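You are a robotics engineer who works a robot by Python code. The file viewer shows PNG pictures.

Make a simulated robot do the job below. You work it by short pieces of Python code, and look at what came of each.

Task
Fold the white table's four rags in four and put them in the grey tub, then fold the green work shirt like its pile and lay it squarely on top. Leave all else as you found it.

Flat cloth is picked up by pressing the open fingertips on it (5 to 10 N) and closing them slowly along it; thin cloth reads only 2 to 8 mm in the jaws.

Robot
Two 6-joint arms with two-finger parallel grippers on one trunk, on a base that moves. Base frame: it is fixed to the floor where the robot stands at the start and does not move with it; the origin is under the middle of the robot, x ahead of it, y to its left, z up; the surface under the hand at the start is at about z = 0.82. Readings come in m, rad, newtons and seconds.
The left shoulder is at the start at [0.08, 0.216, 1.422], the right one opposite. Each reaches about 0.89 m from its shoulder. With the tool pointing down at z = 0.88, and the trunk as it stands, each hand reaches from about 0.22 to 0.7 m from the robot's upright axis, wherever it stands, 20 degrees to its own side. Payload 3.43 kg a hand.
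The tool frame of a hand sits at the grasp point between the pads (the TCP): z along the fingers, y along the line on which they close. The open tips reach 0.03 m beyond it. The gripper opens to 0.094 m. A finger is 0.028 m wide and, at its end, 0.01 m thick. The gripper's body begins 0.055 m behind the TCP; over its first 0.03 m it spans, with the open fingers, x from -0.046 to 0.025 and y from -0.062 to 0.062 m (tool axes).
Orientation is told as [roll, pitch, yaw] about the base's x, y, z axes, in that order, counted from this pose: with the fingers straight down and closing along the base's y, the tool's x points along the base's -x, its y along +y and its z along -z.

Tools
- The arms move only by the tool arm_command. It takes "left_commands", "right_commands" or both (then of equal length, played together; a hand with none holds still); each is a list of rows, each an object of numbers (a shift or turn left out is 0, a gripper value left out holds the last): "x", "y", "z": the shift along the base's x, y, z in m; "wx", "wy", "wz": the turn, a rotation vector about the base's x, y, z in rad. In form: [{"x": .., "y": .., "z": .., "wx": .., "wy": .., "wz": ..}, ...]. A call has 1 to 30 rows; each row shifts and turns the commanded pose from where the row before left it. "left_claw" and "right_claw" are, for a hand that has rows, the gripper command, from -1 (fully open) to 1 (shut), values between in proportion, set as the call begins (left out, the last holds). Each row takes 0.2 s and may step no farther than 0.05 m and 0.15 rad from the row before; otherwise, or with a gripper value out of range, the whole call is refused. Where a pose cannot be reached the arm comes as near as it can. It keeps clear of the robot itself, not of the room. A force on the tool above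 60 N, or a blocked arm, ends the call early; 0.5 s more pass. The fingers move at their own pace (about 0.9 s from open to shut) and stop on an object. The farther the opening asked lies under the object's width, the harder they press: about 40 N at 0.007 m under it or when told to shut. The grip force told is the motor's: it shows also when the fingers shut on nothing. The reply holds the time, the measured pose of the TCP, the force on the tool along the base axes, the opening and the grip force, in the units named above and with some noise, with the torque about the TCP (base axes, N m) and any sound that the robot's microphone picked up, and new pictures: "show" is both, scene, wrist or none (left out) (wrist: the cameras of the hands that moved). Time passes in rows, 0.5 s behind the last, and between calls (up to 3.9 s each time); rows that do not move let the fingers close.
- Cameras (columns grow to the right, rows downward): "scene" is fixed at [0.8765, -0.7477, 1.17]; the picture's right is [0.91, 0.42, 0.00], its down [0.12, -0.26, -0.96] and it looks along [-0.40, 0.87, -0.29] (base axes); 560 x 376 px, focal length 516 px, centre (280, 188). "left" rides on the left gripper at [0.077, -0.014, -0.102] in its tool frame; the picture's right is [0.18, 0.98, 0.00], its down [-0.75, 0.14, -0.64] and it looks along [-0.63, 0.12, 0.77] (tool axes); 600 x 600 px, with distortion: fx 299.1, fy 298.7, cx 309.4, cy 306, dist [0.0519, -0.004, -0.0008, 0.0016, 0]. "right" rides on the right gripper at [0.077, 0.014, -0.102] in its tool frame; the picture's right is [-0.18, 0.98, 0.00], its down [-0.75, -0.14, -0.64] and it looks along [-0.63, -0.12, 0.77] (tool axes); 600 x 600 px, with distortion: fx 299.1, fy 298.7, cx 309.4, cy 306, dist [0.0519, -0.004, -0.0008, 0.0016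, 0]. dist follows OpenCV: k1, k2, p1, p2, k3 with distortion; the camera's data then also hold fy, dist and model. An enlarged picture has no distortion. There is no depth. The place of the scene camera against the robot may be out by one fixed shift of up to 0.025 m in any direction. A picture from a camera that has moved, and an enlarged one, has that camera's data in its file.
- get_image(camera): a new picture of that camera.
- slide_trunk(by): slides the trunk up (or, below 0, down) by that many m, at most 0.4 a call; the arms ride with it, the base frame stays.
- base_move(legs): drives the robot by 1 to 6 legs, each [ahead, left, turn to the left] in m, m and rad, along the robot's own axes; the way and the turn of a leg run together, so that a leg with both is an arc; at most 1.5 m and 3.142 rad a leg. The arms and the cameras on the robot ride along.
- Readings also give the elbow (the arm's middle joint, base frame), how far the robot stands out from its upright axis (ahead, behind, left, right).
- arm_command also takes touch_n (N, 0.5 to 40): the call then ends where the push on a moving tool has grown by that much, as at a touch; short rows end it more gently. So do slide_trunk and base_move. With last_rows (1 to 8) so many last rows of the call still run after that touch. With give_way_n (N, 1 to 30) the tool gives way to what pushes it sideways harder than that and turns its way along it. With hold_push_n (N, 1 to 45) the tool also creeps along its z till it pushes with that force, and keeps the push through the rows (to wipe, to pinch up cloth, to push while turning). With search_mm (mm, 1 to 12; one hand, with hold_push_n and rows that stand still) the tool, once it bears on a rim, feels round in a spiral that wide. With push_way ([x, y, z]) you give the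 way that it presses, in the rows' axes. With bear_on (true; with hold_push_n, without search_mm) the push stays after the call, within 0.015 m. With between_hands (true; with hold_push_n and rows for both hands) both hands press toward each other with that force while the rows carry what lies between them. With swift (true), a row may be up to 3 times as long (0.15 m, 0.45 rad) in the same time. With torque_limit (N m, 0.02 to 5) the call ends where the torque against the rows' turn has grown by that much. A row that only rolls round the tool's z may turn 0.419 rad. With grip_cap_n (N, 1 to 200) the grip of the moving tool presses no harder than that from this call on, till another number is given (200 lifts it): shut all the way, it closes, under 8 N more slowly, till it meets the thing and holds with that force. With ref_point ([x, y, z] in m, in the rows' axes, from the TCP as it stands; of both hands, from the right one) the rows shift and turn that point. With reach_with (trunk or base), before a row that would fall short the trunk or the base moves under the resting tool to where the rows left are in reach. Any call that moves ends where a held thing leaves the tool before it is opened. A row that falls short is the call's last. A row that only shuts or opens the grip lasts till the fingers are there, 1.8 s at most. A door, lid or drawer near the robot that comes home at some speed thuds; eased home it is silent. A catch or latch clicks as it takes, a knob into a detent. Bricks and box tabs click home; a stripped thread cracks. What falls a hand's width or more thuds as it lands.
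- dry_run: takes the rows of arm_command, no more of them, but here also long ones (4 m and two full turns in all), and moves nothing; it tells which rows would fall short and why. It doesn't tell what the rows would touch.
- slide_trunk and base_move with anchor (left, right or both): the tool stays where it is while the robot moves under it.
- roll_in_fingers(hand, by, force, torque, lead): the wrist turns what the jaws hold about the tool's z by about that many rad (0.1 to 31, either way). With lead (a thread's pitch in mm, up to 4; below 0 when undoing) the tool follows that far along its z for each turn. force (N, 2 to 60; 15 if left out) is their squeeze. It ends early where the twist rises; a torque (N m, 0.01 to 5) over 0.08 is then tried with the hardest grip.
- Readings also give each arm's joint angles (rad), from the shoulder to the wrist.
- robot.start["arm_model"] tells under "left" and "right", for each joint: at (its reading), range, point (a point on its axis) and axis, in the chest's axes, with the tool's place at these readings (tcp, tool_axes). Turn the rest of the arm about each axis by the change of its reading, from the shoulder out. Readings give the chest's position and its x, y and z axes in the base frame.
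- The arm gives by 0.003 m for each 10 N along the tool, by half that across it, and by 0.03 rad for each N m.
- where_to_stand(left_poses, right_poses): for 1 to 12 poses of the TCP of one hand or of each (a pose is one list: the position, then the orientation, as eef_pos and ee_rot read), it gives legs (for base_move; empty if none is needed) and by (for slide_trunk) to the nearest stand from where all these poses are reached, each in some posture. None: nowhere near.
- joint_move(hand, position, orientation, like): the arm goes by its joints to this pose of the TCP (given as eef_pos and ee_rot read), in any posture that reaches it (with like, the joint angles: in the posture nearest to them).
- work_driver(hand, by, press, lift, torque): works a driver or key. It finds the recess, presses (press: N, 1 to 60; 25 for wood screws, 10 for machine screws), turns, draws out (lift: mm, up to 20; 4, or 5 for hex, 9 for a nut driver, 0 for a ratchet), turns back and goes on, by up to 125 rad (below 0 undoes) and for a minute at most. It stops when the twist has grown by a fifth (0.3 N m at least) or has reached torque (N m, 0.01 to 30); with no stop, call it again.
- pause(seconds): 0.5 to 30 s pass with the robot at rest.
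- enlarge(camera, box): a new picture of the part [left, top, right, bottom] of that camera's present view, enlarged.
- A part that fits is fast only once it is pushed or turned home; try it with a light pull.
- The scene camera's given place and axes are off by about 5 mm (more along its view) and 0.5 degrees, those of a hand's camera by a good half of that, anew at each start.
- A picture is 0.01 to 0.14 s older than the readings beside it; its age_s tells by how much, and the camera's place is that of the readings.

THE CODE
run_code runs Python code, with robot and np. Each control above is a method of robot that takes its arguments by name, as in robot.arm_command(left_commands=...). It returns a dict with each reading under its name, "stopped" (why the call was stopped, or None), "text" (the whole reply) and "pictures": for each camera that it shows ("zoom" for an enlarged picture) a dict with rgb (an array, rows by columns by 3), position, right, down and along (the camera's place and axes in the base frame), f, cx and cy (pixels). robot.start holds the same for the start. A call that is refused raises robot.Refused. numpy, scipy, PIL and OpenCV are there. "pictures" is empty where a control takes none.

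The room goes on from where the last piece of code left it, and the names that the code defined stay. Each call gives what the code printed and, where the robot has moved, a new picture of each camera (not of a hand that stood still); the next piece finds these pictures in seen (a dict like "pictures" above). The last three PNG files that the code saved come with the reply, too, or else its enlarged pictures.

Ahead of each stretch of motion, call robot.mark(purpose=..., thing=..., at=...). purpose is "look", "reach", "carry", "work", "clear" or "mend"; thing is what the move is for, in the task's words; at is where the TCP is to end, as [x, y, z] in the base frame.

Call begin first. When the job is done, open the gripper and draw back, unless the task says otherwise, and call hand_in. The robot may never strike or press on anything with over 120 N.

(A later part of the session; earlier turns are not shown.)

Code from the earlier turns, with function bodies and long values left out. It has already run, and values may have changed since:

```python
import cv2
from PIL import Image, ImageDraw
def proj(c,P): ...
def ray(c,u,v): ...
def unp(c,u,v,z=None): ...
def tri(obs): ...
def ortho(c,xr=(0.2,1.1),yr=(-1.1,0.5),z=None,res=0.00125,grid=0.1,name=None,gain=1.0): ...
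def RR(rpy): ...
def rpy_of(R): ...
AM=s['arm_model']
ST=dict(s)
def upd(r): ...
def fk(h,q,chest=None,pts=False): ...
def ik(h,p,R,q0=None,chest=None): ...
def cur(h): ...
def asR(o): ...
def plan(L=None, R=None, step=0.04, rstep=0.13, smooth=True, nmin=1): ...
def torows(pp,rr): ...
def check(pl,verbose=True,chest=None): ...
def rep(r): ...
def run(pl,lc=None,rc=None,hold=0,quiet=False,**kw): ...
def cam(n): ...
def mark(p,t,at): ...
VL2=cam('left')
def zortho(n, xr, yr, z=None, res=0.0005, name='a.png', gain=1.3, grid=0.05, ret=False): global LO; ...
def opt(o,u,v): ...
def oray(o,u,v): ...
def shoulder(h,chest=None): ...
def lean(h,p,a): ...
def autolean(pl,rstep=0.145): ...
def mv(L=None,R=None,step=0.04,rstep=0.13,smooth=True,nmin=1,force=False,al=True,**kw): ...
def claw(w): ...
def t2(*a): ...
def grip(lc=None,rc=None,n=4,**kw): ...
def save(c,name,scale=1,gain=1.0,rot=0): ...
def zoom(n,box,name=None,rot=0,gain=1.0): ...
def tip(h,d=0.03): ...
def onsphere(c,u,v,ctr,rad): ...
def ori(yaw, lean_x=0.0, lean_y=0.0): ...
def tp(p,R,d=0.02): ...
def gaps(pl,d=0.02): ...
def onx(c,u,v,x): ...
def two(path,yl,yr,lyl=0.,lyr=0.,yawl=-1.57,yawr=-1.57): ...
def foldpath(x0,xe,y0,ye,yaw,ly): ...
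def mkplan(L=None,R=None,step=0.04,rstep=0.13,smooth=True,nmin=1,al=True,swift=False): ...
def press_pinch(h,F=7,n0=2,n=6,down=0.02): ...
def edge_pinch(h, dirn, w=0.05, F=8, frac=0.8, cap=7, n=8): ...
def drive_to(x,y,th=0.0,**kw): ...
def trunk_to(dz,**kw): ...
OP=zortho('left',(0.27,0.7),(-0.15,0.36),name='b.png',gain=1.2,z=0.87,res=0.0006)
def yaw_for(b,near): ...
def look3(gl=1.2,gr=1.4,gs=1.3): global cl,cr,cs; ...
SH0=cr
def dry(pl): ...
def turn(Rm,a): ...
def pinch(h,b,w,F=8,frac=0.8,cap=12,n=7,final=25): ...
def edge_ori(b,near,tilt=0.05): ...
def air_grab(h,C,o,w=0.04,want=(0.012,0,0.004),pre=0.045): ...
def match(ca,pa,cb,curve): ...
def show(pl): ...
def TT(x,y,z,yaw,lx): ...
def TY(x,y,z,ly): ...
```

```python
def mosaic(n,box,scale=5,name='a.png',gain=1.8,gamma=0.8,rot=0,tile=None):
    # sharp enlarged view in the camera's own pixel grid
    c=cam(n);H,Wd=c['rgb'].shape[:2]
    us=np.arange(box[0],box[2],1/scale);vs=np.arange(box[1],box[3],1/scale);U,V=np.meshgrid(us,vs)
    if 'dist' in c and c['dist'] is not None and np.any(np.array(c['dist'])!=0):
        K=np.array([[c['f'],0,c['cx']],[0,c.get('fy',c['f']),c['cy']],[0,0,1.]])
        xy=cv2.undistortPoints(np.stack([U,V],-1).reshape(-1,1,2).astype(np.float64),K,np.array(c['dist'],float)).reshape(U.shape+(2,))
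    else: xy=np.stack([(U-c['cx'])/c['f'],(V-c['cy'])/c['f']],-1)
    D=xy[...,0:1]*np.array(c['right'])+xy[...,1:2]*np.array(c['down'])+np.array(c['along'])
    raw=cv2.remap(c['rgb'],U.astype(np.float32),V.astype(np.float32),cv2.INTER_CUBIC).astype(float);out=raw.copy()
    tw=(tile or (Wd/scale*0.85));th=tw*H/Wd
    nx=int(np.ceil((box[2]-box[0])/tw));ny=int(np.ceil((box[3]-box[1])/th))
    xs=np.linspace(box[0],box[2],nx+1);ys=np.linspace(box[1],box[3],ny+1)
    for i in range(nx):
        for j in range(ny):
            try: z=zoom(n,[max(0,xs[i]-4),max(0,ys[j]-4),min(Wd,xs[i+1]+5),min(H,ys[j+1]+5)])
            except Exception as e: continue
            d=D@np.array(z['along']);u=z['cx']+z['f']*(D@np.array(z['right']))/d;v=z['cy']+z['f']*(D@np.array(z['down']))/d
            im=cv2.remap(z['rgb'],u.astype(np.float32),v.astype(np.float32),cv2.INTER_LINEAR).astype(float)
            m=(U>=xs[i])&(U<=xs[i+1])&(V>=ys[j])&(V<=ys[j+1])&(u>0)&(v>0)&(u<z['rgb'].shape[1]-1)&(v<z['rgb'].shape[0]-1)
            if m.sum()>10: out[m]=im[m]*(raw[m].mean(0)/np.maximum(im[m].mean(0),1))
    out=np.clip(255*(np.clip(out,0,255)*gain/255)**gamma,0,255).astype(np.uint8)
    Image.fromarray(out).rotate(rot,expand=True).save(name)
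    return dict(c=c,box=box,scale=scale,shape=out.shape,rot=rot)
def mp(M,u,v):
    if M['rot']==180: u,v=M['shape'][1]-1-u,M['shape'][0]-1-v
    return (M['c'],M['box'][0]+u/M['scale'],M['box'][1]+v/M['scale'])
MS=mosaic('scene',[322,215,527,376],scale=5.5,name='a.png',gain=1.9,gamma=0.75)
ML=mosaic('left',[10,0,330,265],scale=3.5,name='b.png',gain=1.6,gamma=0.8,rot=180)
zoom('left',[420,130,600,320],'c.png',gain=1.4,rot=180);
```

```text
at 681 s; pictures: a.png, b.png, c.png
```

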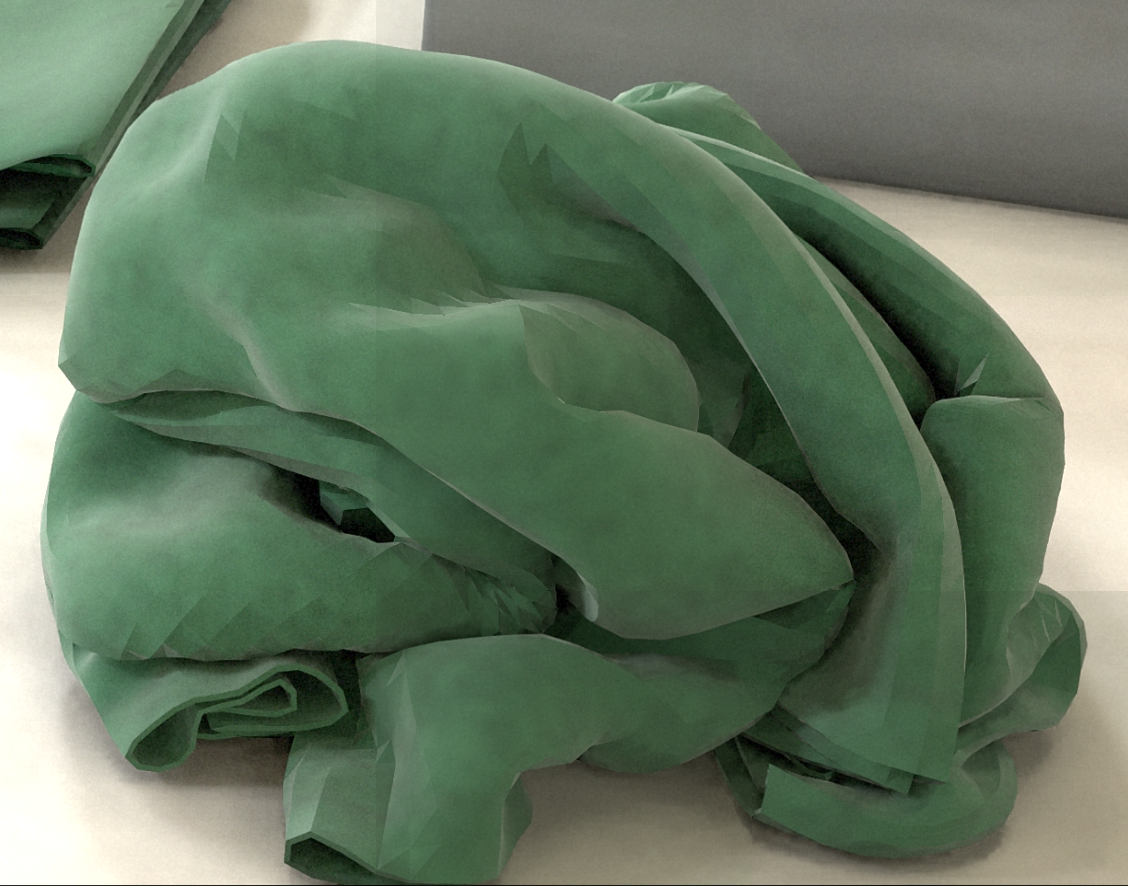

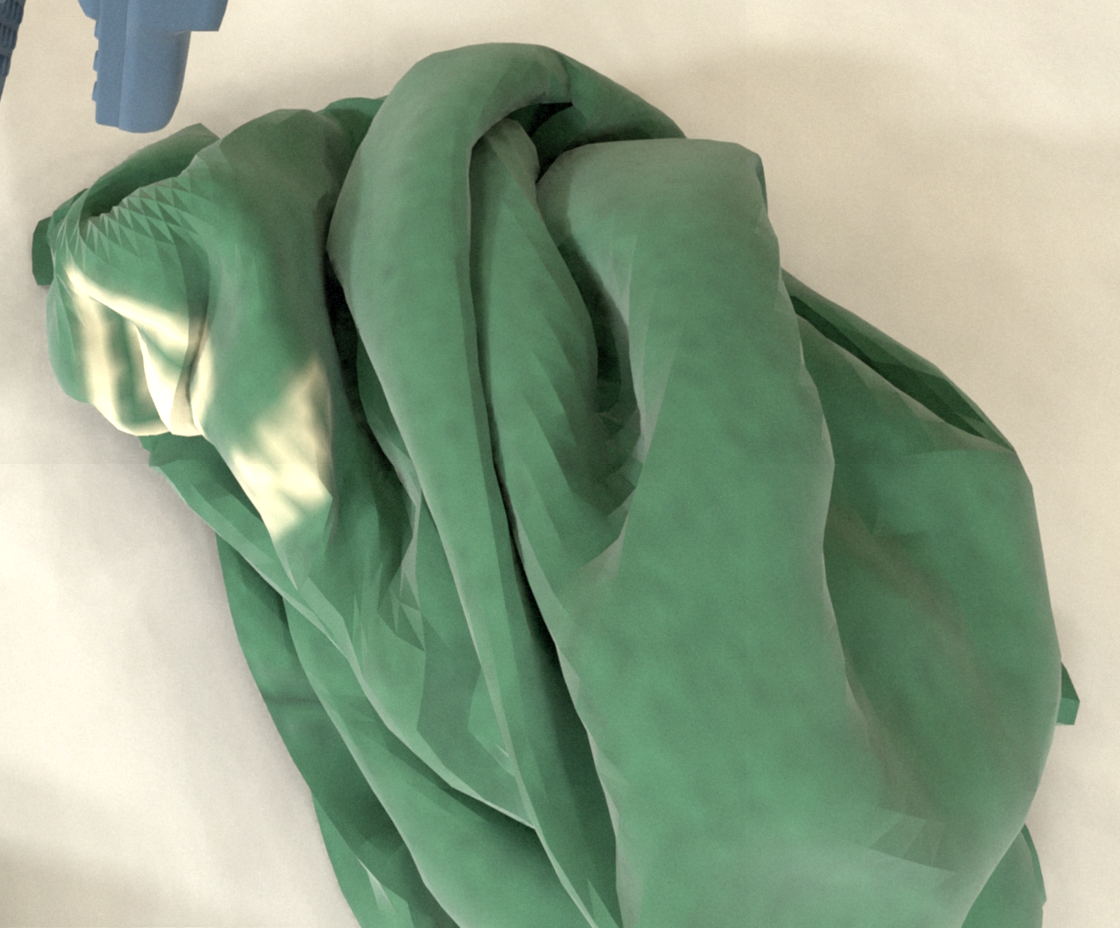

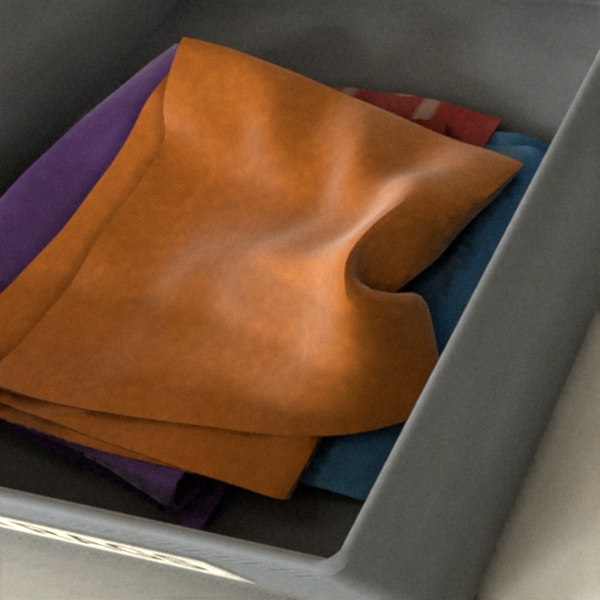

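```python
for n_,uv in (('cuffA left',(140,755)),('cuffA right',(345,705)),('cuffB',(290,850)),('cuffB2',(380,880)),('hem',(950,780)),('hem2',(760,815))):
    print(n_,unp(*mp(MS,*uv),0.83).round(3))
mark('reach','green work shirt',[0.74,-0.34,0.98])
pl=mkplan(R=[([0.66,-0.55,1.02],ori(0.8)),([0.735,-0.345,0.985],ori(1.57))],step=0.04)
if check(pl) and dry(pl): run(pl,rc=claw(0.05))
MR=mosaic('right',[100,0,520,330],scale=2.8,name='a.png',gain=2.0,gamma=0.8)
```

```text
cuffA left [ 0.737 -0.269  0.83 ]
cuffA right [ 0.77  -0.235  0.83 ]
cuffB [ 0.772 -0.286  0.83 ]
cuffB2 [ 0.79  -0.288  0.83 ]
hem [ 0.885 -0.21   0.83 ]
hem2 [ 0.852 -0.237  0.83 ]
right rows 13 worst 0.0000 m 0.000 rad at 9 max joint step 0.16 q [-0.28  0.78  0.    0.94 -0.   -1.72 -1.29]
every row is in reach
t=684.3 stop=None
  L p=[ 0.7614 -0.0206  1.0764] rot=[ 0.    -0.004  0.073] F=[-1.4  2.5  0.4] open=0.0120 g=0
  R p=[ 0.7342 -0.3421  0.987 ] rot=[-0.007  0.     1.569] F=[-1.4 -1.2 -0.5] open=0.0500 g=0
  right joints allow a turn about the tool's z of: [4.189, -1.571]
at 684 s; pictures: scene, right, left, a.png
```

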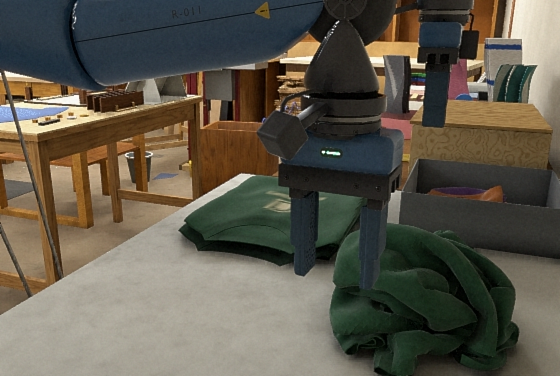

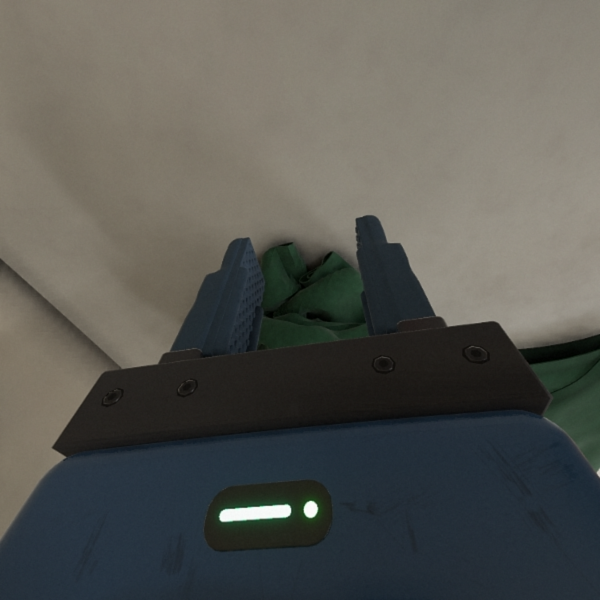

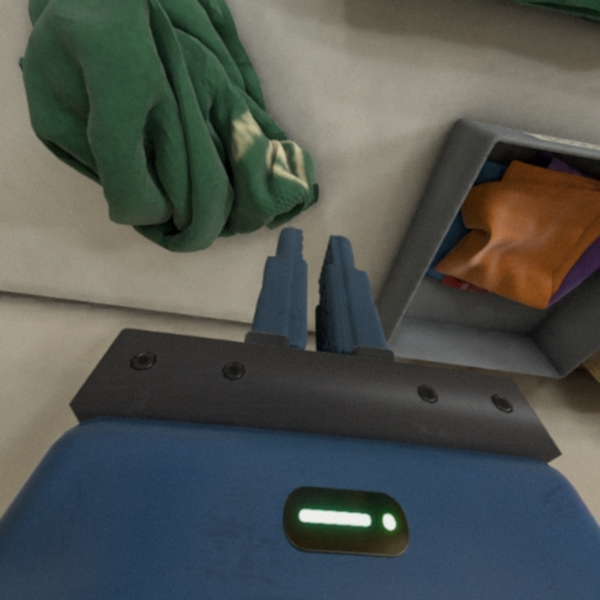

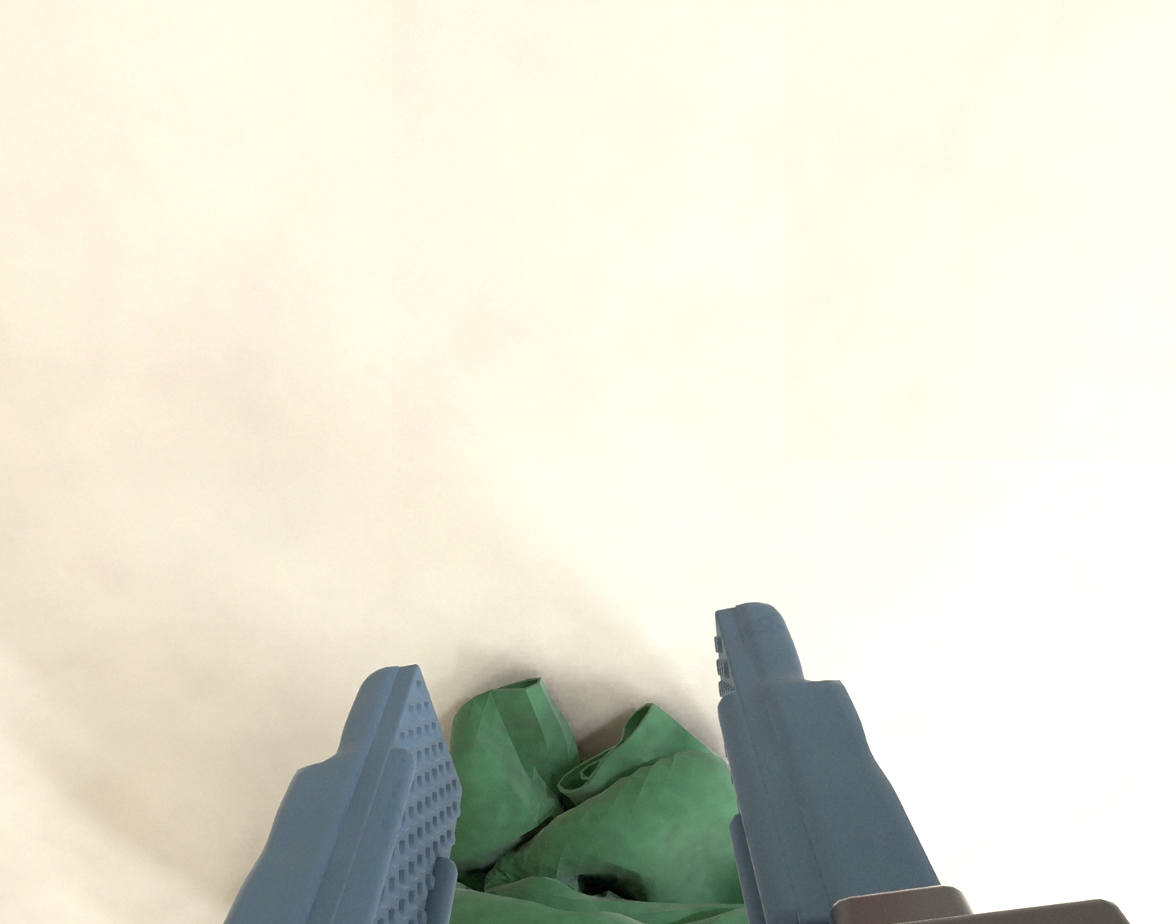

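```python
for n_,a_,b_ in (('B tip',(287,845),(541,679)),('A tip',(133,762),(650,703)),('A right',(345,705),(558,785))):
    p_,e_=tri([mp(MS,*a_),mp(MR,*b_)]);print(n_,p_.round(4),round(e_[0],4), unp(*mp(MR,*b_),0.83).round(3))
zortho('right',(0.66,0.86),(-0.34,-0.16),z=0.835,res=0.00025,name='a.png',gain=2.6,grid=0.02);
print(ST['right_joint angles'])
```

```text
B tip [ 0.7662 -0.28    0.8234] 0.0042 [ 0.761 -0.286  0.83 ]
A tip [ 0.7296 -0.2624  0.8209] 0.0039 [ 0.726 -0.27   0.83 ]
A right [ 0.7678 -0.2394  0.8305] 0.0036 [ 0.765 -0.242  0.83 ]
[-0.276, 0.77, 0.0, 0.96, -0.003, -1.723, -1.292]
at 684 s; pictures: a.png
```

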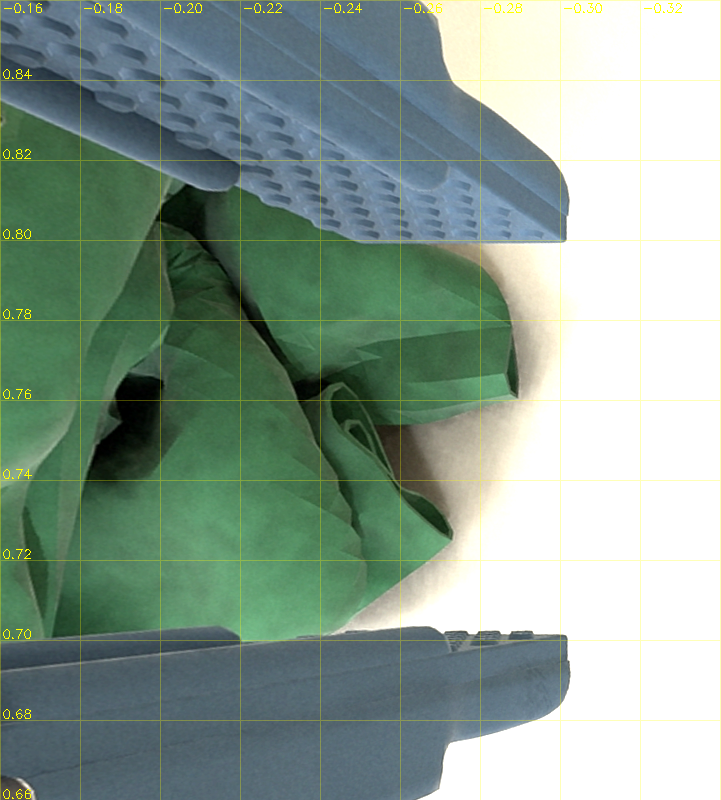

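```python
def reach(h,p,Rm,dz,base=None):
    c_=np.array(ST['chest position'],float);c_[2]=1.4219+dz
    if base is not None: c_[:2]=base
    q,e,er=ik(h,np.array(p,float),asR(Rm),None,c_);return q.round(2),round(e,4),round(er,3)
for dz in (-0.1,-0.15,-0.2):
    for lx,ly in ((0,0),(0.1,0.25),(0.15,0.3),(0.2,0.3)):
        print(dz,lx,ly,reach('right',[0.775,-0.283,0.857],ori(1.57,lx,ly),dz))
print(AM['right']['point'],AM['right']['range'],AM['right']['tcp'])
```

```text
-0.1 0 0 (array([-0.34,  1.09,  0.  ,  0.22, -0.  , -1.25, -1.22]), np.float64(0.012), np.float64(0.055))
-0.1 0.1 0.25 (array([-0.28,  0.93,  0.  ,  0.51,  0.22, -1.27, -1.34]), np.float64(0.0), np.float64(0.0))
-0.1 0.15 0.3 (array([-0.27,  0.84,  0.  ,  0.66,  0.26, -1.28, -1.35]), np.float64(0.0), np.float64(0.0))
-0.1 0.2 0.3 (array([-0.27,  0.79,  0.  ,  0.76,  0.24, -1.28, -1.34]), np.float64(0.0), np.float64(0.0))
-0.15 0 0 (array([-0.34,  1.16,  0.  ,  0.22, -0.  , -1.36, -1.22]), np.float64(0.0029), np.float64(0.014))
-0.15 0.1 0.25 (array([-0.28,  0.88,  0.  ,  0.76,  0.21, -1.48, -1.29]), np.float64(0.0), np.float64(0.0))
-0.15 0.15 0.3 (array([-0.27,  0.82,  0.  ,  0.86,  0.25, -1.46, -1.3 ]), np.float64(0.0), np.float64(0.0))
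-0.15 0.2 0.3 (array([-0.27,  0.78,  0.  ,  0.94,  0.23, -1.44, -1.29]), np.float64(0.0), np.float64(0.0))
-0.2 0 0 (array([-0.34,  1.09,  0.  ,  0.52, -0.  , -1.61, -1.22]), np.float64(0.0), np.float64(0.0))
-0.2 0.1 0.25 (array([-0.28,  0.89,  0.  ,  0.91,  0.21, -1.62, -1.26]), np.float64(0.0), np.float64(0.0))
-0.2 0.15 0.3 (array([-0.27,  0.83,  0.  ,  0.99,  0.25, -1.6 , -1.27]), np.float64(0.0), np.float64(0.0))
-0.2 0.2 0.3 (array([-0.27,  0.8 ,  0.  ,  1.06,  0.23, -1.58, -1.26]), np.float64(0.0), np.float64(0.0))
[[0.0796, -0.2156, 0.1021], [0.0796, -0.2156, 0.0002], [0.1159, -0.2278, -0.1015], [0.2334, -0.2675, -0.3259], [0.3359, -0.3021, -0.3243], [0.5271, -0.3667, -0.2474], [0.5271, -0.3667, -0.3174]] [[-1.8675, 1.8675], [-1.15192, 2.16421], [0.0, 0.0], [0.03491, 2.56563], [-2.86234, 2.86234], [-2.00713, 2.00713], [-3.00197, 3.00197]] [0.5272, -0.3667, -0.4524]
at 684 s; pictures: none, as the robot has not moved
```

```python
oB=ori(1.57,0.12,0.27)
mark('reach','green work shirt',[0.775,-0.284,0.86])
mv(R=[([0.775,-0.29,1.0],oB)],L=[([0.62,-0.14,1.09],ori(0.0,0.3))],step=0.04,rc=claw(0.056),lc=claw(0.045))
trunk_to(-0.12)
zortho('right',(0.68,0.86),(-0.34,-0.18),z=0.83,res=0.00025,name='a.png',gain=2.4,grid=0.02);
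```

```text
t=686.4 stop=None
  L p=[ 0.6198 -0.1411  1.0903] rot=[-0.012 -0.375  0.007] F=[-0.1  3.9 -0.6] open=0.0449 g=0
  R p=[ 0.7755 -0.2899  0.9997] rot=[-0.12  -0.272  1.588] F=[-1.2 -0.8  0.5] open=0.0560 g=0
  left joints allow a turn about the tool's z of: [3.142, -2.793]
  right joints allow a turn about the tool's z of: [4.189, -1.571]
t=688.4 stop=None
  L p=[ 0.6202 -0.1412  0.98  ] rot=[-0.012 -0.377  0.007] F=[-1.4  2.9  0.8] open=0.0449 g=0
  R p=[ 0.7762 -0.2899  0.8894] rot=[-0.12  -0.272  1.588] F=[-1.3 -1.1  0.8] open=0.0560 g=0
at 688 s; pictures: scene, right, left, a.png
```

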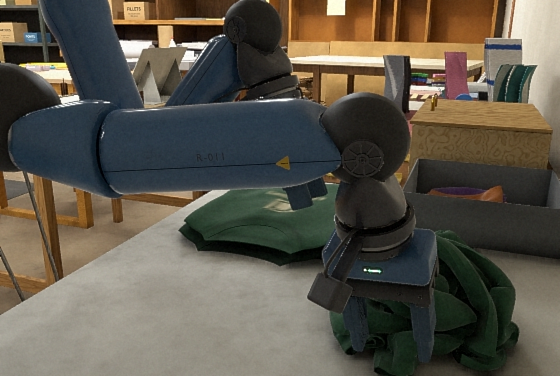

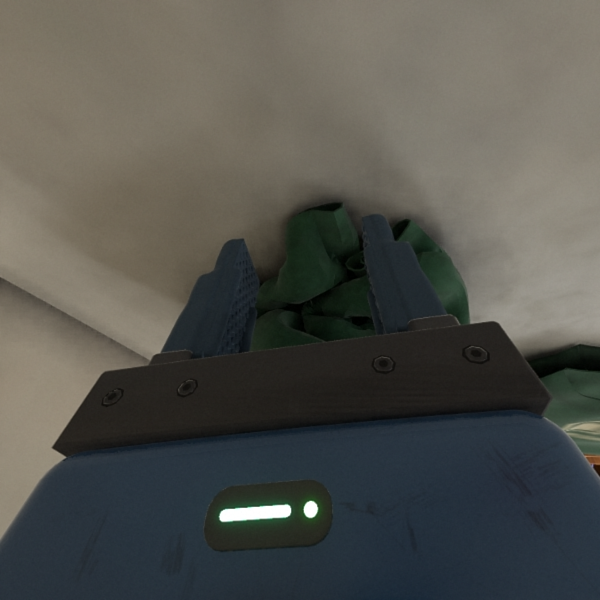

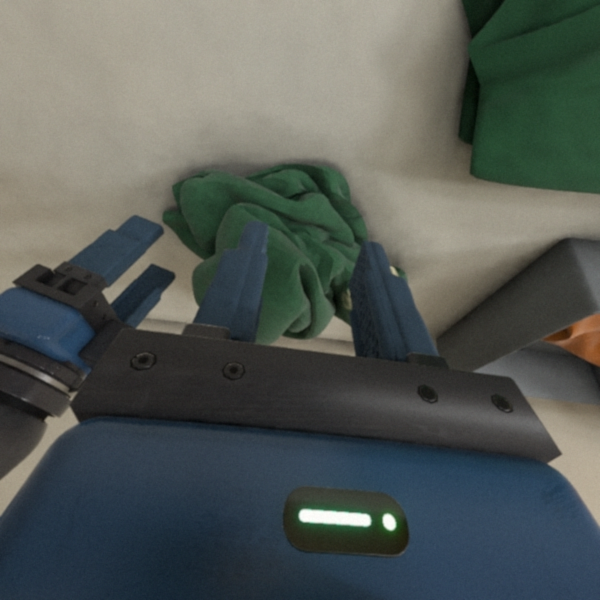

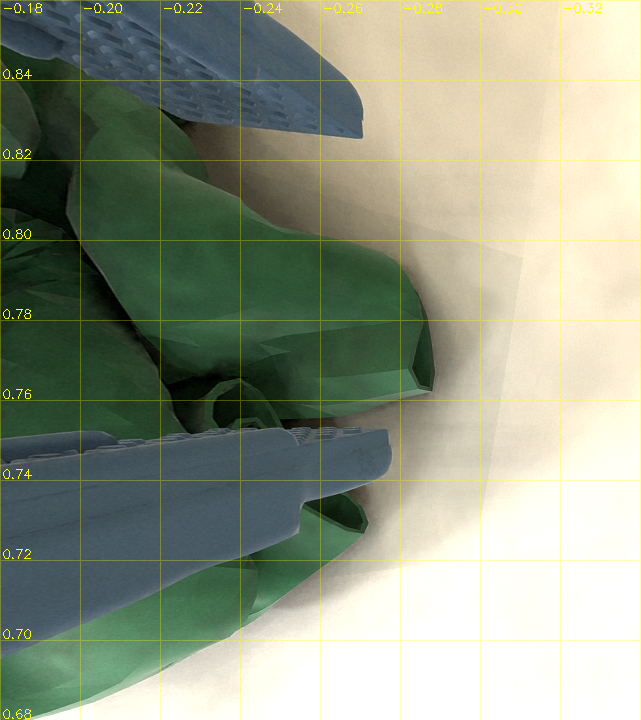

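```python
mv(R=[([0.775,-0.283,0.859],oB)],step=0.02)
grip(rc=1,n=5,grip_cap_n=25)
mark('work','green work shirt',[0.72,-0.45,0.92])
mv(R=[([0.772,-0.31,0.885],oB),([0.74,-0.45,0.92],ori(1.57,0.1,0.2))],step=0.03)
```

```text
t=689.2 stop=None
  L p=[ 0.6203 -0.141   0.9795] rot=[-0.012 -0.375  0.007] F=[-1.4  2.6  0.8] open=0.0449 g=0
  R p=[ 0.7742 -0.2827  0.8578] rot=[-0.12  -0.264  1.588] F=[-0.8 -1.8  1.6] open=0.0560 g=0
  right joints allow a turn about the tool's z of: [4.189, -1.571]
t=692.5 stop=None
  L p=[ 0.6201 -0.1411  0.9794] rot=[-0.012 -0.375  0.007] F=[-1.3  2.6  0.8] open=0.0449 g=0
  R p=[ 0.7743 -0.2829  0.8587] rot=[-0.126 -0.267  1.588] F=[-0.9 -0.9  1.5] open=0.0027 g=25
  right joints allow a turn about the tool's z of: [4.189, -1.571]
t=694.5 stop=None
  L p=[ 0.6203 -0.1408  0.9792] rot=[-0.012 -0.375  0.007] F=[-0.9  2.   1.8] open=0.0449 g=0
  R p=[ 0.7405 -0.45    0.9191] rot=[-0.096 -0.199  1.578] F=[-1.7  0.   0.1] open=0.0027 g=25
  right joints allow a turn about the tool's z of: [4.363, -1.396]
at 695 s; pictures: scene, right
```

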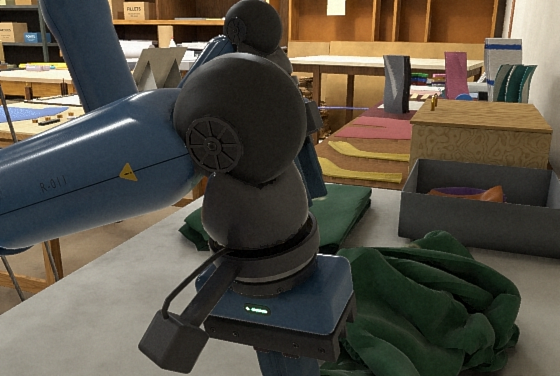

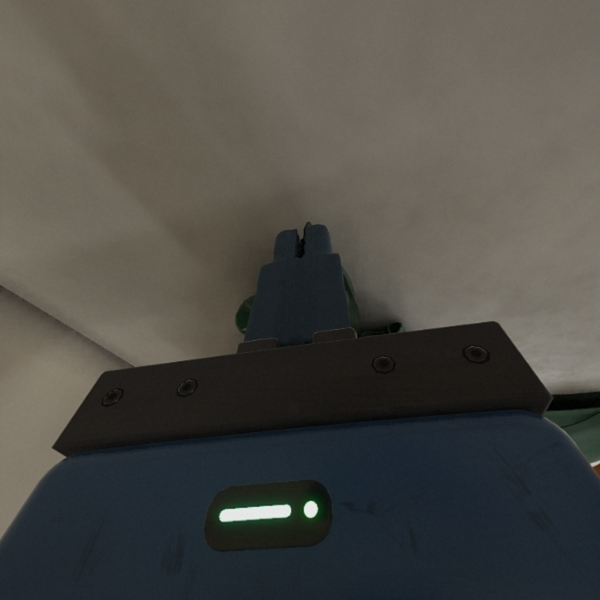

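```python
ML=mosaic('left',[0,80,420,360],scale=2.8,name='a.png',gain=1.6,gamma=0.8,rot=180)
MS=mosaic('scene',[300,215,540,376],scale=4.5,name='b.png',gain=1.9,gamma=0.75)
```

```text
at 695 s; pictures: a.png, b.png
```

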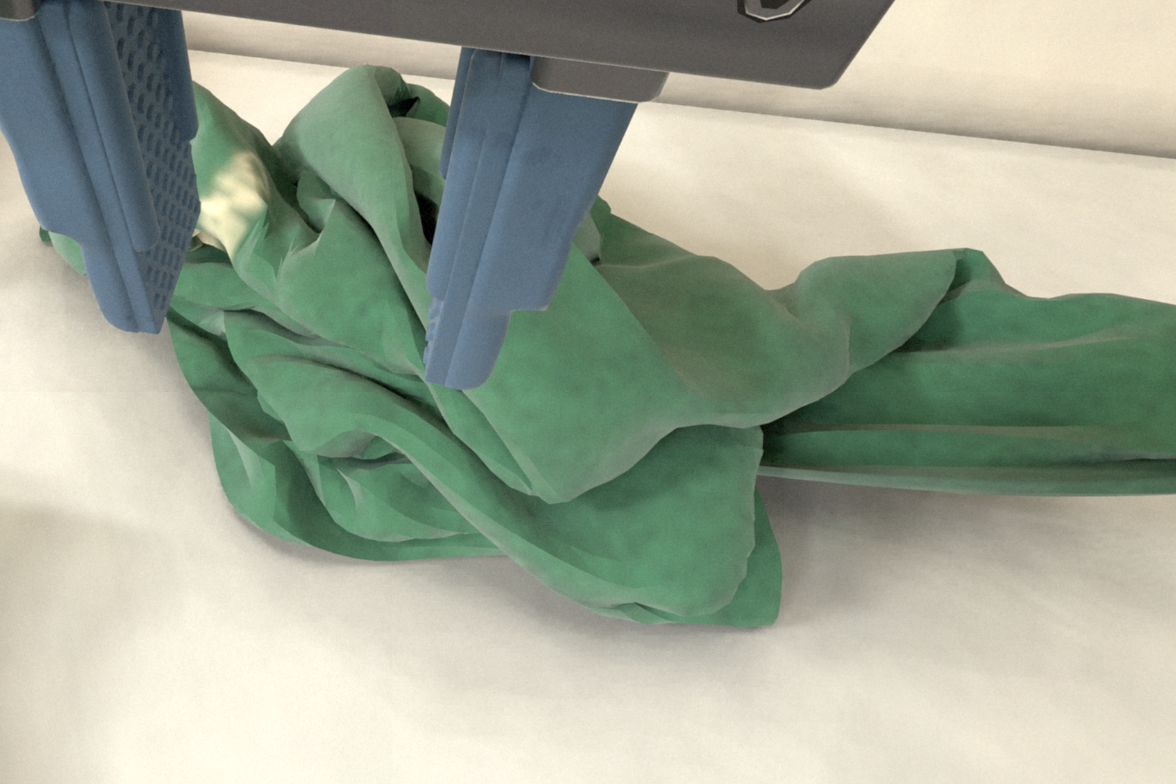

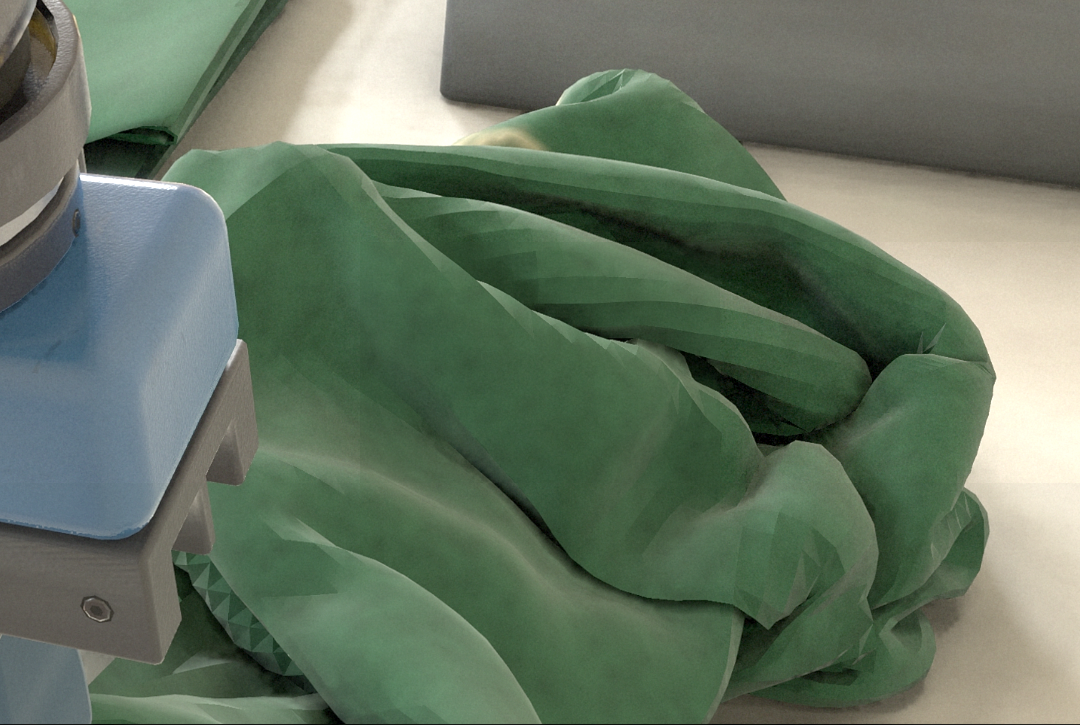

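```python
print(unp(*mp(ML,775,625),0.825),unp(*mp(ML,757,490),0.83))
mark('reach','green work shirt',[0.745,-0.26,0.855])
bA=np.array([0.80,0.60]);oA=edge_ori(bA,-1.0,0.0)
print(yaw_for(bA,-1.0))
pl=mkplan(L=[([0.69,-0.21,0.975],ori(-0.5,0.15)),([0.735,-0.262,0.93],oA)],step=0.035)
if check(pl) and dry(pl): run(pl,lc=claw(0.06))
zortho('left',(0.66,0.84),(-0.36,-0.18),z=0.83,res=0.00025,name='a.png',gain=2.0,grid=0.02);
```

```text
[ 0.67884052 -0.27541504  0.825     ] [ 0.72116298 -0.28134729  0.83      ]
-0.9272952180016123
left rows 8 worst 0.0000 m 0.000 rad at 4 max joint step 0.19 q [-0.32  0.83  0.    1.02 -0.   -1.84 -0.61]
every row is in reach
t=697.0 stop=None
  L p=[ 0.7346 -0.2624  0.9301] rot=[-0.002 -0.003 -0.932] F=[0.4 3.3 0.9] open=0.0601 g=0
  R p=[ 0.7406 -0.45    0.9192] rot=[-0.096 -0.201  1.578] F=[-1.  -0.6  0.1] open=0.0027 g=25
  left joints allow a turn about the tool's z of: [2.269, -3.491]
at 697 s; pictures: scene, left, a.png
```

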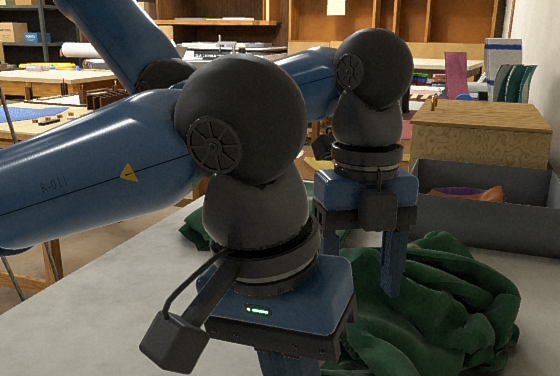

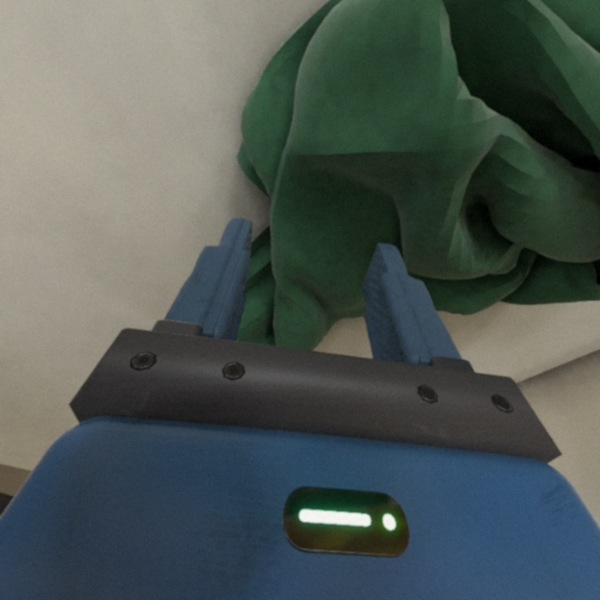

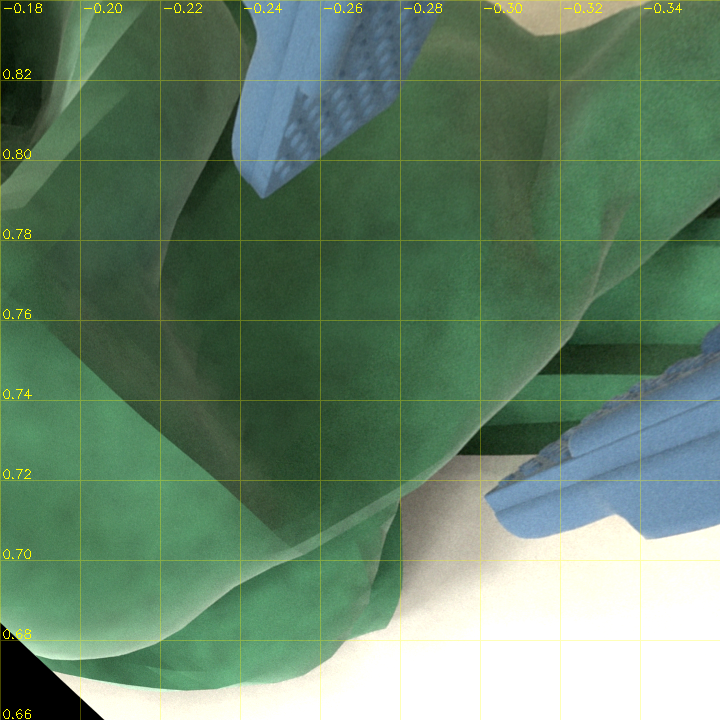

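```python
def frame(zdir,xdir):
    z=np.array(zdir,float);z/=np.linalg.norm(z);x=np.array(xdir,float);x-=z*(x@z);x/=np.linalg.norm(x);return np.stack([x,np.cross(z,x),z],1)
mark('work','green work shirt',[0.74,-0.42,1.55])
mv(L=[([0.70,-0.20,1.0],ori(-0.7,0.2)),([0.56,-0.06,1.0],[0,-0.7,-0.5])],step=0.04)
trunk_to(0.085)
pl=mkplan(R=[([0.75,-0.43,1.25],ori(1.0,0.6)),([0.76,-0.41,1.42],ori(0.4,1.1)),([0.76,-0.40,1.58],ori(0.0,1.5))],
          L=[([0.53,-0.05,1.2],[0,-1.0,-0.6]),([0.50,-0.04,1.2],[0,-1.3,-0.7]),([0.48,-0.04,1.2],[0,-1.57,-0.75])],step=0.04)
show(pl);dry(pl)
```

```text
t=699.5 stop=None
  L p=[ 0.5603 -0.0596  0.9995] rot=[-0.003 -0.702 -0.501] F=[ 0.   1.8 -0.9] open=0.0601 g=0
  R p=[ 0.7407 -0.45    0.9191] rot=[-0.096 -0.201  1.578] F=[-1.1 -0.9  0. ] open=0.0027 g=25
  left joints allow a turn about the tool's z of: [2.443, -3.491]
t=702.6 stop=None
  L p=[ 0.5606 -0.0594  1.204 ] rot=[-0.003 -0.7   -0.499] F=[-2.2  5.4 -3.2] open=0.0601 g=0
  R p=[ 0.7403 -0.4502  1.1231] rot=[-0.096 -0.199  1.578] F=[-1.2 -0.8 -0.8] open=0.0027 g=25
l 0 [ 0.561 -0.059  1.204] [ 0.56 -0.31 -0.76] [ 0.26  0.06  0.    2.35  0.48 -1.84 -0.49] 0.000 0.00
l 1 [ 0.555 -0.058  1.203] [ 0.59 -0.34 -0.73] [ 0.3   0.02  0.    2.37  0.54 -1.79 -0.53] 0.000 0.00
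l 2 [ 0.55  -0.056  1.202] [ 0.62 -0.37 -0.69] [ 0.34 -0.01  0.    2.38  0.6  -1.74 -0.57] 0.000 0.00
l 3 [ 0.544 -0.054  1.201] [ 0.64 -0.4  -0.65] [ 0.38 -0.05  0.    2.38  0.66 -1.7  -0.62] 0.000 0.00
l 4 [ 0.539 -0.053  1.2  ] [ 0.66 -0.43 -0.61] [ 0.42 -0.08  0.    2.38  0.73 -1.65 -0.67] 0.000 0.00
l 5 [ 0.534 -0.051  1.2  ] [ 0.68 -0.46 -0.57] [ 0.46 -0.11  0.    2.38  0.79 -1.62 -0.73] 0.000 0.00
l 6 [ 0.528 -0.049  1.2  ] [ 0.7  -0.48 -0.53] [ 0.5  -0.14  0.    2.37  0.86 -1.59 -0.78] 0.000 0.00
l 7 [ 0.523 -0.047  1.2  ] [ 0.71 -0.51 -0.48] [ 0.54 -0.16  0.    2.36  0.93 -1.57 -0.84] 0.000 0.00
l 8 [ 0.518 -0.045  1.2  ] [ 0.72 -0.54 -0.44] [ 0.58 -0.18  0.    2.35  1.   -1.56 -0.89] 0.000 0.00
l 9 [ 0.513 -0.043  1.2  ] [ 0.73 -0.56 -0.39] [ 0.61 -0.2   0.    2.33  1.07 -1.55 -0.94] 0.000 0.00
l 10 [ 0.508 -0.041  1.2  ] [ 0.73 -0.59 -0.35] [ 0.65 -0.22  0.    2.31  1.14 -1.54 -1.  ] 0.000 0.00
l 11 [ 0.503 -0.04   1.2  ] [ 0.74 -0.61 -0.3 ] [ 0.68 -0.23  0.    2.29  1.21 -1.54 -1.05] 0.000 0.00
l 12 [ 0.498 -0.04   1.2  ] [ 0.74 -0.63 -0.25] [ 0.71 -0.25  0.    2.27  1.28 -1.54 -1.1 ] 0.000 0.00
l 13 [ 0.494 -0.04   1.2  ] [ 0.74 -0.64 -0.19] [ 0.73 -0.26  0.    2.24  1.35 -1.53 -1.15] 0.000 0.00
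l 14 [ 0.489 -0.04   1.2  ] [ 0.74 -0.66 -0.12] [ 0.75 -0.28  0.    2.21  1.42 -1.53 -1.2 ] 0.000 0.00
l 15 [ 0.484 -0.04   1.2  ] [ 0.74 -0.67 -0.06] [ 0.77 -0.29  0.    2.18  1.49 -1.53 -1.25] 0.000 0.00
l 16 [ 0.48 -0.04  1.2 ] [ 0.73 -0.68 -0.  ] [ 0.79 -0.3   0.    2.14  1.56 -1.54 -1.3 ] 0.000 0.00
r 0 [ 0.74  -0.45   1.123] [ 0.09  0.2  -0.98] [-0.02  0.67  0.    1.26  0.2  -1.83 -1.48] 0.000 0.00
r 1 [ 0.742 -0.447  1.143] [ 0.19  0.18 -0.96] [-0.04  0.63  0.    1.39  0.18 -1.82 -1.37] 0.000 0.00
r 2 [ 0.744 -0.443  1.164] [ 0.28  0.16 -0.95] [-0.05  0.61  0.    1.49  0.15 -1.8  -1.26] 0.000 0.00
r 3 [ 0.745 -0.439  1.186] [ 0.37  0.13 -0.92] [-0.08  0.59  0.    1.59  0.1  -1.79 -1.16] 0.000 0.00
r 4 [ 0.747 -0.436  1.209] [ 0.45  0.09 -0.89] [-0.1   0.58  0.    1.66  0.04 -1.77 -1.05] 0.000 0.00
r 5 [ 0.749 -0.432  1.233] [ 0.52  0.04 -0.85] [-0.13  0.58  0.    1.73 -0.03 -1.76 -0.95] 0.000 0.00
r 6 [ 0.751 -0.429  1.258] [ 0.59  0.01 -0.81] [-0.16  0.58  0.    1.78 -0.08 -1.74 -0.86] 0.000 0.00
r 7 [ 0.753 -0.425  1.284] [ 0.65  0.03 -0.76] [-0.16  0.58  0.    1.84 -0.08 -1.72 -0.76] 0.000 0.00
r 8 [ 0.755 -0.422  1.311] [ 0.71  0.04 -0.7 ] [-0.17  0.59  0.    1.89 -0.08 -1.69 -0.66] 0.000 0.00
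r 9 [ 0.757 -0.418  1.339] [ 0.77  0.04 -0.64] [-0.18  0.61  0.    1.93 -0.1  -1.66 -0.56] 0.000 0.00
r 10 [ 0.759 -0.415  1.369] [ 0.82  0.03 -0.57] [-0.19  0.63  0.    1.96 -0.13 -1.63 -0.46] 0.000 0.00
r 11 [ 0.76  -0.412  1.399] [ 0.87  0.01 -0.5 ] [-0.21  0.65  0.    1.99 -0.17 -1.6  -0.36] 0.000 0.00
r 12 [ 0.76  -0.409  1.431] [ 0.91  0.01 -0.43] [-0.22  0.68  0.    2.01 -0.2  -1.57 -0.27] 0.000 0.00
r 13 [ 0.76  -0.407  1.466] [ 0.94  0.02 -0.34] [-0.23  0.71  0.    2.04 -0.2  -1.53 -0.19] 0.000 0.00
r 14 [ 0.76  -0.404  1.502] [ 0.97  0.02 -0.25] [-0.23  0.75  0.    2.05 -0.21 -1.49 -0.11] 0.000 0.00
r 15 [ 0.76  -0.402  1.54 ] [ 0.99  0.01 -0.16] [-0.24  0.8   0.    2.05 -0.23 -1.45 -0.02] 0.000 0.00
r 16 [ 0.76 -0.4   1.58] [ 1.   -0.   -0.07] [-0.26  0.85  0.    2.04 -0.26 -1.4   0.06] 0.000 0.00
left hand would fall short: row 13, 14, 15, 16 (row 13: the arm would meet the robot's body; short by 0.004 m and 0.052 rad; the last pose is in reach with the trunk moved by -0.1 m; with reach_with the robot looks for a place from which the rows are in reach)
at 703 s; pictures: scene, right, left
```

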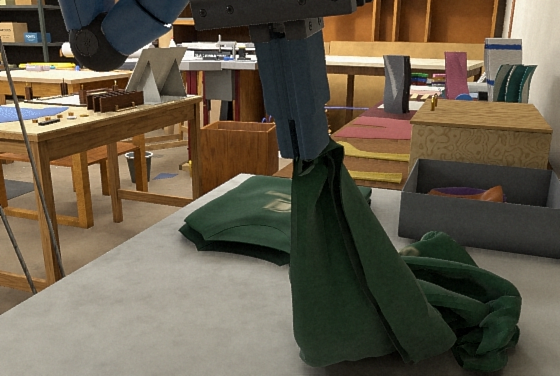

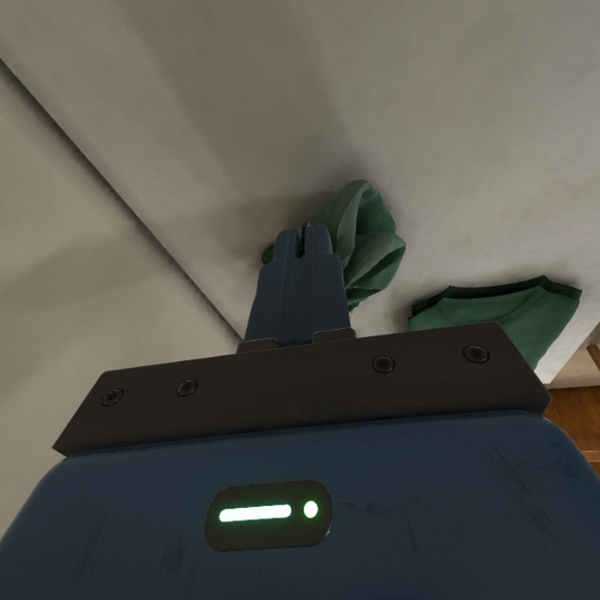

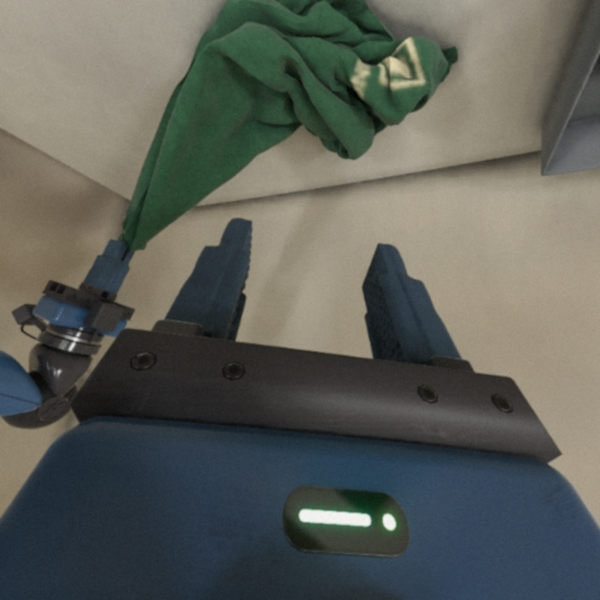

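```python
pl=mkplan(R=[([0.75,-0.43,1.25],ori(1.0,0.6)),([0.76,-0.41,1.42],ori(0.4,1.1)),([0.76,-0.40,1.58],ori(0.0,1.5))],
          L=[([0.55,-0.06,1.2],[0,-0.9,-0.6]),([0.54,-0.06,1.18],[0,-1.15,-0.7]),([0.535,-0.06,1.16],[0,-1.35,-0.8])],step=0.04)
if check(pl) and dry(pl): run(pl,lc=claw(0.05))
```

```text
left rows 16 worst 0.0000 m 0.000 rad at 13 max joint step 0.06 q [ 0.58 -0.18  0.    2.06  1.3  -1.46 -1.23]
right rows 16 worst 0.0000 m 0.000 rad at 7 max joint step 0.12 q [-0.26  0.85  0.    2.04 -0.26 -1.4   0.06]
every row is in reach
t=706.6 stop=None
  L p=[ 0.5338 -0.0594  1.1608] rot=[-0.011 -1.353 -0.782] F=[-1.7  1.5 -3.7] open=0.0500 g=0
  R p=[ 0.76   -0.3989  1.5814] rot=[-0.021 -1.494  0.023] F=[-5.4  0.2 -2.8] open=0.0022 g=23
  left joints allow a turn about the tool's z of: [1.745, -4.189]
  right joints allow a turn about the tool's z of: [2.793, -2.967]
at 707 s; pictures: scene, right, left
```

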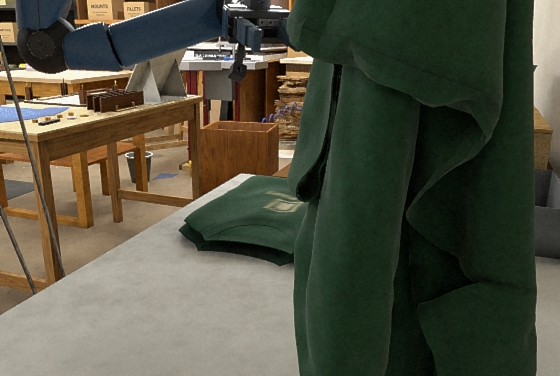

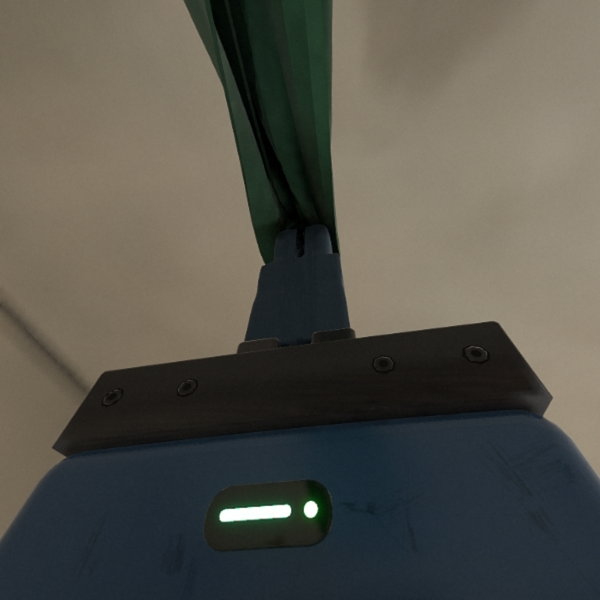

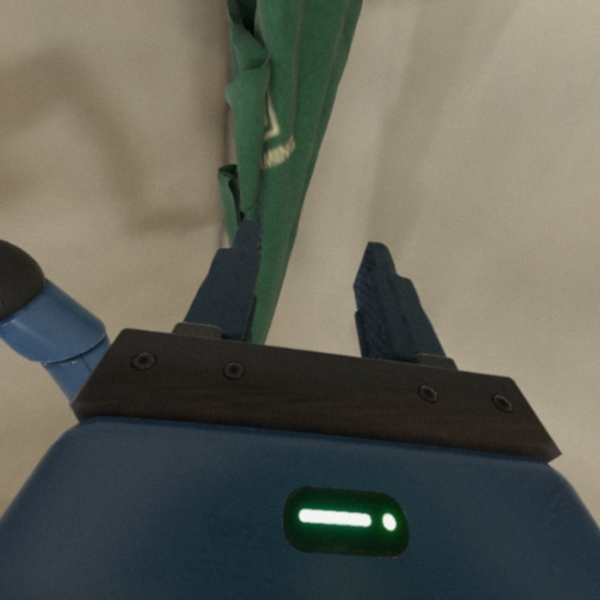

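```python
look3()
```

```text
at 708 s; pictures: a.png, b.png, c.png
```

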